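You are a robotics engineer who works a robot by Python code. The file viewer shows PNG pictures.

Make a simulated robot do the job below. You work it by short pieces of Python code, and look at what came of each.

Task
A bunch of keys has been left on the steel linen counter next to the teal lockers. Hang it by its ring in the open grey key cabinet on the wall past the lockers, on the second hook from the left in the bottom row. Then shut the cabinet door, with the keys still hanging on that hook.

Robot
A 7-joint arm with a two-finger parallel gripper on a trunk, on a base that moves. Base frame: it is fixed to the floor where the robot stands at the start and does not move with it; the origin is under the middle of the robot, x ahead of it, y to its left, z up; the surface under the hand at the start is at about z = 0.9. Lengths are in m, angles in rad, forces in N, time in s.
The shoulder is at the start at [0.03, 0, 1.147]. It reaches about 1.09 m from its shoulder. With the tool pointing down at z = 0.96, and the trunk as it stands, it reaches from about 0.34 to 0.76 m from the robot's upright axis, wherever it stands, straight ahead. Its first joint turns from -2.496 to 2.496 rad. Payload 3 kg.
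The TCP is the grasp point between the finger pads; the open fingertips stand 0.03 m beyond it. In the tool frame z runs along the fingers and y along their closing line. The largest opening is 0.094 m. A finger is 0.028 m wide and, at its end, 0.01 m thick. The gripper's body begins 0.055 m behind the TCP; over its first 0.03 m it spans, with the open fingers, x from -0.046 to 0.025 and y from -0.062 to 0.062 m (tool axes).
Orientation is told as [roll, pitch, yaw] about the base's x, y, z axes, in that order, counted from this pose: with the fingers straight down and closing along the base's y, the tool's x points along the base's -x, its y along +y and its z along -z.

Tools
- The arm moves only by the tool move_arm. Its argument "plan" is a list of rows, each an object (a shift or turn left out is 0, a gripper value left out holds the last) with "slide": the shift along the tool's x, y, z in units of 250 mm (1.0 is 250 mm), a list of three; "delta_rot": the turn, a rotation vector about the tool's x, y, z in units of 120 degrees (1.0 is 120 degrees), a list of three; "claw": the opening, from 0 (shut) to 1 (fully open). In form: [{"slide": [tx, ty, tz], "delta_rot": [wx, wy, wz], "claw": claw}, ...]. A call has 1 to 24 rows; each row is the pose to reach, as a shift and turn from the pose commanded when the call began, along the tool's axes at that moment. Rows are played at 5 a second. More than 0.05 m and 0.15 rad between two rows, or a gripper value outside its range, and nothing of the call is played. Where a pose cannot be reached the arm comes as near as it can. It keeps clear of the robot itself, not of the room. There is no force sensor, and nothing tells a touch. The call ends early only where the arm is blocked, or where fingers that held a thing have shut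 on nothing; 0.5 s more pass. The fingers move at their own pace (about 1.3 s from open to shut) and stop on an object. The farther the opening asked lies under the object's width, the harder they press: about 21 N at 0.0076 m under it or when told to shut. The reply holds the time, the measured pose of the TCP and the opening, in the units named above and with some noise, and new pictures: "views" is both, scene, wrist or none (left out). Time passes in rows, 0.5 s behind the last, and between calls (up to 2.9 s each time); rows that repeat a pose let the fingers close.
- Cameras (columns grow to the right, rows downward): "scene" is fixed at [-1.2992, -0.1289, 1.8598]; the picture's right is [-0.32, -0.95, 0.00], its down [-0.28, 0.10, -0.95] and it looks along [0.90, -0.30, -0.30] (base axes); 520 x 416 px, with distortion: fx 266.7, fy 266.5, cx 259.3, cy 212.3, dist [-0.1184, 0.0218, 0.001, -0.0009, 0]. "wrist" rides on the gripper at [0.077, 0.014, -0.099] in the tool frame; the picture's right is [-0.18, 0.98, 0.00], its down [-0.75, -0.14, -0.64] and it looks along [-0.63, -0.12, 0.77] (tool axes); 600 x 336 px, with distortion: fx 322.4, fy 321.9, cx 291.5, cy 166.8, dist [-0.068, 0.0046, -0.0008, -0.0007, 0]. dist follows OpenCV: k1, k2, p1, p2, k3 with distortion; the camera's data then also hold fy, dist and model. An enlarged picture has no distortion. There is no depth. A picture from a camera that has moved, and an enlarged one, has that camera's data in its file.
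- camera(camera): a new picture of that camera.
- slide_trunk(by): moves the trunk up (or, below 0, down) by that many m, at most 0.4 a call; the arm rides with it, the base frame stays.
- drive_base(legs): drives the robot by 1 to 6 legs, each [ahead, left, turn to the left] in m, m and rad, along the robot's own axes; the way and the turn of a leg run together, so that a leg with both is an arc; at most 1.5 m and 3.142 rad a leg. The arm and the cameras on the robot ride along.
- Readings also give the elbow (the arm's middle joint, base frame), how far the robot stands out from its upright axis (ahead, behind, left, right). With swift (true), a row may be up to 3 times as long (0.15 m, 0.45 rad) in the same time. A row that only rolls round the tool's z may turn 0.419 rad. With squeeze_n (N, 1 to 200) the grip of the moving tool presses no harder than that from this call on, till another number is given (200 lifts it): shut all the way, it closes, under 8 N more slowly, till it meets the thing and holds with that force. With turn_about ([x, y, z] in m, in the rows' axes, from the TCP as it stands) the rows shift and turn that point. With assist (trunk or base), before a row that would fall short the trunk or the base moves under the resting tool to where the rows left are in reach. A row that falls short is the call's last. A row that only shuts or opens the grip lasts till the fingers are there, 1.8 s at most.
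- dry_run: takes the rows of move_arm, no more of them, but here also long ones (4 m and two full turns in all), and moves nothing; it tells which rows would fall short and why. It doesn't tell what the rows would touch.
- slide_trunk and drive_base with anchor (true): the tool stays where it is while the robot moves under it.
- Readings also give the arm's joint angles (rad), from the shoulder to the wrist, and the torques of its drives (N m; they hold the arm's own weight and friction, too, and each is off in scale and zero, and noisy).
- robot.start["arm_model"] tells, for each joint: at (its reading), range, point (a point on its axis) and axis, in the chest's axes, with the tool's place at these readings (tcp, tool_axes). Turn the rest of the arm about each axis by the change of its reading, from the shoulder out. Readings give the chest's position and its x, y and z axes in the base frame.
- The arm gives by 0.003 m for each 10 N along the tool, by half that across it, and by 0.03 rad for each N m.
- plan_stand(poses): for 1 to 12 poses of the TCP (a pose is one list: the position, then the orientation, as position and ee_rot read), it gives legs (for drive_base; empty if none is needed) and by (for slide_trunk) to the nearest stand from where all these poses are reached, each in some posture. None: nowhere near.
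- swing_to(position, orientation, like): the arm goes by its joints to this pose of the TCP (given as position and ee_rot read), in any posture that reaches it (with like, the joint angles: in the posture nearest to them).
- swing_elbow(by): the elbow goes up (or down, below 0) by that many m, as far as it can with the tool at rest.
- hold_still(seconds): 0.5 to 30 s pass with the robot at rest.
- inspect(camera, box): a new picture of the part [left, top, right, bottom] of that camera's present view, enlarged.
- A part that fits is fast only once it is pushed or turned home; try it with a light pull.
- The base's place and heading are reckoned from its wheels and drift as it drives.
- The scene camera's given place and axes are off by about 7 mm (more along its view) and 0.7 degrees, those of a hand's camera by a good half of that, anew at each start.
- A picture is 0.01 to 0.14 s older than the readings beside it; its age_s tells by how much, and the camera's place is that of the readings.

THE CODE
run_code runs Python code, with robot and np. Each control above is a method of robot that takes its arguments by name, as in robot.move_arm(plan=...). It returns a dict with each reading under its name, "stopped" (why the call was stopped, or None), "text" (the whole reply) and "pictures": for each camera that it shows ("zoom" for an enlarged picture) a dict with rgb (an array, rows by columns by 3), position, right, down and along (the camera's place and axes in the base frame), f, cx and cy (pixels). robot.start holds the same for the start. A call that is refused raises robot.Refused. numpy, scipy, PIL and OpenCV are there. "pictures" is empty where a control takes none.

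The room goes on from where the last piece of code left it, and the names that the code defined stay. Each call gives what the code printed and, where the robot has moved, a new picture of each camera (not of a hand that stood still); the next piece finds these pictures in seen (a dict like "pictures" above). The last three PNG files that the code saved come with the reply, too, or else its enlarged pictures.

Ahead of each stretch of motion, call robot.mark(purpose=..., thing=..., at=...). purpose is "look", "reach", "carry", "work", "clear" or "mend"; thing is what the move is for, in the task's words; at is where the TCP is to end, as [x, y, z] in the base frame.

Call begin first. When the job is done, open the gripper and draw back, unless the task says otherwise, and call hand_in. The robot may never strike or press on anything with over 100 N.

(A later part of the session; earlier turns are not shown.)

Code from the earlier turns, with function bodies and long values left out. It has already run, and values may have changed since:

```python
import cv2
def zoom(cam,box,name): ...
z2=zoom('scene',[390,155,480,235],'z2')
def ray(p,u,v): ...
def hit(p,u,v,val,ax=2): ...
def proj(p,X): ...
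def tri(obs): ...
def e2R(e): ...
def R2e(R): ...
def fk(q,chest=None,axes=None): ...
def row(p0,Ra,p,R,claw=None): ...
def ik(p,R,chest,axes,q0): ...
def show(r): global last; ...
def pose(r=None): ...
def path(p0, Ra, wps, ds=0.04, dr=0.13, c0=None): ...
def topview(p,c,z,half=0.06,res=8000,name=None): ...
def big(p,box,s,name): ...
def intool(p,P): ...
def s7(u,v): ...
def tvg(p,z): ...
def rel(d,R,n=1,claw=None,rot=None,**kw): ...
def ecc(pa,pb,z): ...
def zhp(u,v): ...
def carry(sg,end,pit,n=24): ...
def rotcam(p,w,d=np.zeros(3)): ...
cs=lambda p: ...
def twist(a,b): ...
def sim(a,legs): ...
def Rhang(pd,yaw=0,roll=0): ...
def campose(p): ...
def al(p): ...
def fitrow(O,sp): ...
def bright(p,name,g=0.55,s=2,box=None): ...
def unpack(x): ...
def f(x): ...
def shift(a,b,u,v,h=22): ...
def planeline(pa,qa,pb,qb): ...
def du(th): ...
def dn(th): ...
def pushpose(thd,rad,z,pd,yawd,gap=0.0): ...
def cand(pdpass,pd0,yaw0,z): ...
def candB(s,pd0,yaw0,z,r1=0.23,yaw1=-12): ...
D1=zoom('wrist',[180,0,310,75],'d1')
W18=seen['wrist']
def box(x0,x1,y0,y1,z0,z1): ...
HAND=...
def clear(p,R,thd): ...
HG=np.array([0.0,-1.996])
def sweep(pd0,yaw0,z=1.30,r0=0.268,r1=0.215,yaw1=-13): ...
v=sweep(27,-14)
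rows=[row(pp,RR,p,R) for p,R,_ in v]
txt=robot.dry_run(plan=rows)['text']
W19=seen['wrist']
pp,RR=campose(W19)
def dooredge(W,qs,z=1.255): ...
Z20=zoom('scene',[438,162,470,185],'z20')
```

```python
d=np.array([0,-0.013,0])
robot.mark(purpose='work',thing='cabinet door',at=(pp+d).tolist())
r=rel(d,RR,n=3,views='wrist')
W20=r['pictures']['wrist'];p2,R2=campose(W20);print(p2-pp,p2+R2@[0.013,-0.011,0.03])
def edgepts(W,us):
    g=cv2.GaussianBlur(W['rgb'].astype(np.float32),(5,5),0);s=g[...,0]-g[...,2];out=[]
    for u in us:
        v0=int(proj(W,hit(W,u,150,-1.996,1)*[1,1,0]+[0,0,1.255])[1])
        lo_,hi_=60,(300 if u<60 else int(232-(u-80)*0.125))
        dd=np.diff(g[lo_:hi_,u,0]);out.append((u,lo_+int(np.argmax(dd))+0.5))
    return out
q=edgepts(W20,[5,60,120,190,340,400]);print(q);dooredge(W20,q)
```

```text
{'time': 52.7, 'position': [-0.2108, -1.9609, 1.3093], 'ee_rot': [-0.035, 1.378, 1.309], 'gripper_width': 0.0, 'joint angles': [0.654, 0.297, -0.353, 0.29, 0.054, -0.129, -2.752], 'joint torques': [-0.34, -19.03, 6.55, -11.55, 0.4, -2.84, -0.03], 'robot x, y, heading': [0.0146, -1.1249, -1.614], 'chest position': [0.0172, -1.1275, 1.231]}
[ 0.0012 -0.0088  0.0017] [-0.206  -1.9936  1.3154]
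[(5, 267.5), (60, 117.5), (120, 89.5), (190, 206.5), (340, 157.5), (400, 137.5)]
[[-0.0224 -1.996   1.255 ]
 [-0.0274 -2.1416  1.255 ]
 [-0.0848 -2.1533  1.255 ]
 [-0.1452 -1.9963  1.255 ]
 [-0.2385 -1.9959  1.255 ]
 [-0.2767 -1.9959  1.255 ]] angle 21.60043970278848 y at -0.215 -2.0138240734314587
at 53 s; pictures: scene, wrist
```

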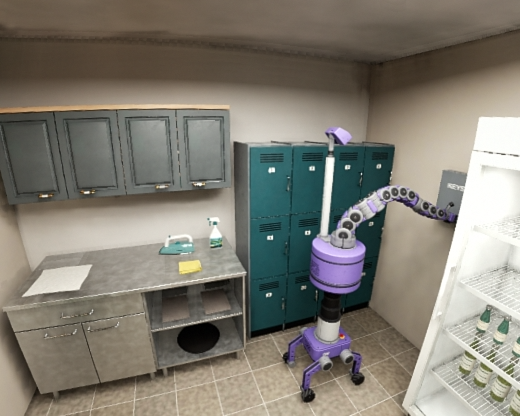

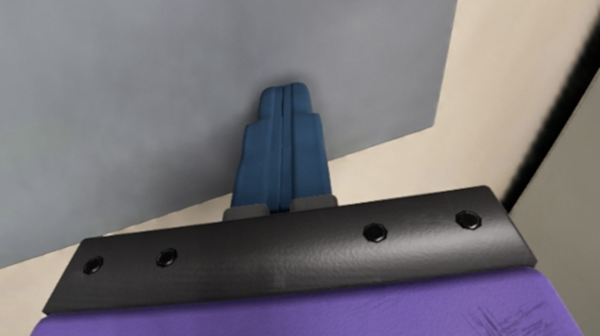

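```python
tgt=np.array([-0.165,-1.79,1.33]);R3=Rhang(16,np.radians(-14))
rows=path(p2,R2,[(p2+[0.004,0.02,0.002],R2,0.0),(tgt,R3,1.0)],c0=0.0,ds=0.03)
robot.mark(purpose='clear',thing='cabinet door',at=tgt.tolist())
r=robot.move_arm(plan=rows,views='wrist',squeeze_n=200);show(r)
Z21=zoom('scene',[400,160,480,235],'z21')
Z22=zoom('scene',[0,200,260,330],'z22')
Z23=zoom('scene',[350,290,450,390],'z23')
```

```text
{'time': 55.0, 'position': [-0.1676, -1.7932, 1.3288], 'ee_rot': [0.016, 1.292, 1.343], 'gripper_width': 0.0939, 'joint angles': [0.389, 0.127, -0.316, 0.532, -0.131, -0.25, -2.47], 'joint torques': [0.08, -13.69, 3.75, -3.26, 1.05, -0.93, -0.03], 'robot x, y, heading': [0.0146, -1.1249, -1.614], 'chest position': [0.0167, -1.1287, 1.2299]}
{'position': array([-1.2992, -0.1289,  1.8598]), 'right': array([-0.3187, -0.9479,  0.    ]), 'down': array([-0.2849,  0.0958, -0.9538]), 'along': array([ 0.904 , -0.3039, -0.3006]), 'f': 1352.7, 'cx': -725.1, 'cy': 292.3, 'age_s': 0.083} (417, 520, 3)
{'position': array([-1.2992, -0.1289,  1.8598]), 'right': array([-0.3187, -0.9479,  0.    ]), 'down': array([-0.2849,  0.0958, -0.9538]), 'along': array([ 0.904 , -0.3039, -0.3006]), 'f': 467.5, 'cx': 518.5, 'cy': 103.3, 'age_s': 0.083} (417, 520, 3)
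{'position': array([-1.2992, -0.1289,  1.8598]), 'right': array([-0.3187, -0.9479,  0.    ]), 'down': array([-0.2849,  0.0958, -0.9538]), 'along': array([ 0.904 , -0.3039, -0.3006]), 'f': 926.5, 'cx': -274.9, 'cy': -276.7, 'age_s': 0.083} (417, 520, 3)
at 55 s; pictures: scene, wrist, z21.png, z22.png, z23.png
```

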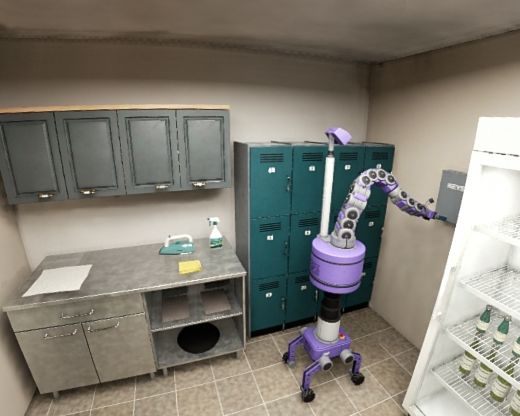

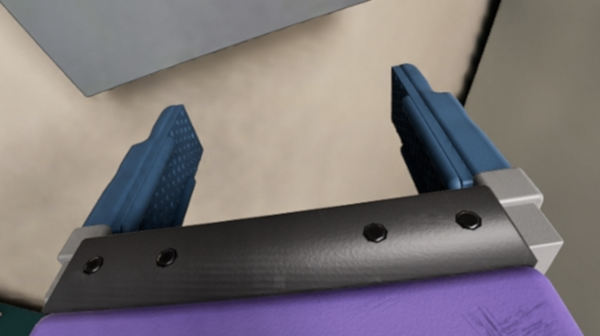

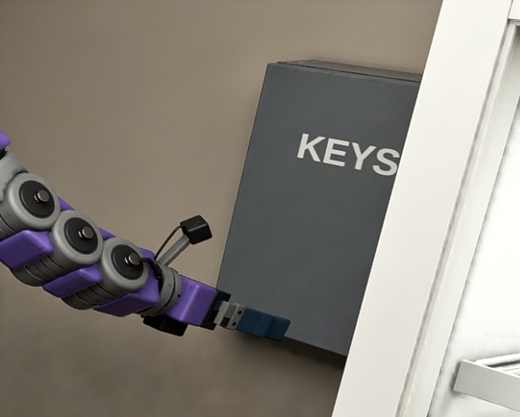

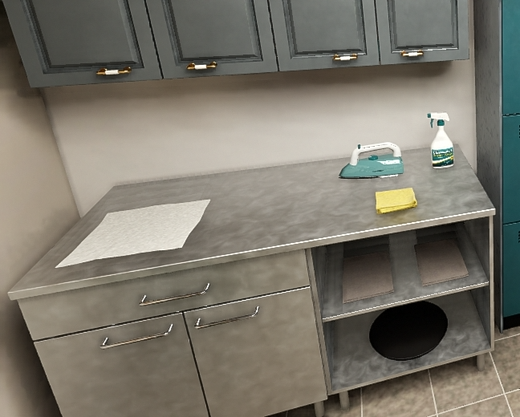

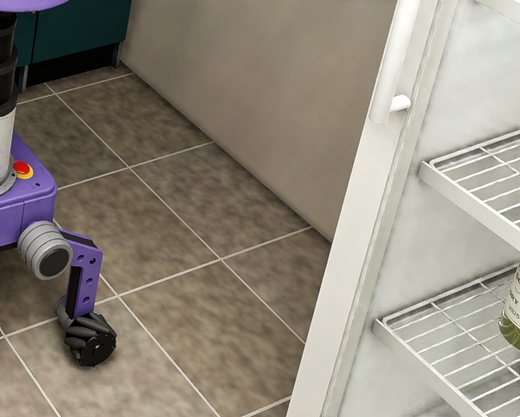

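Request:
hand_in()

```text
Handed in.
```

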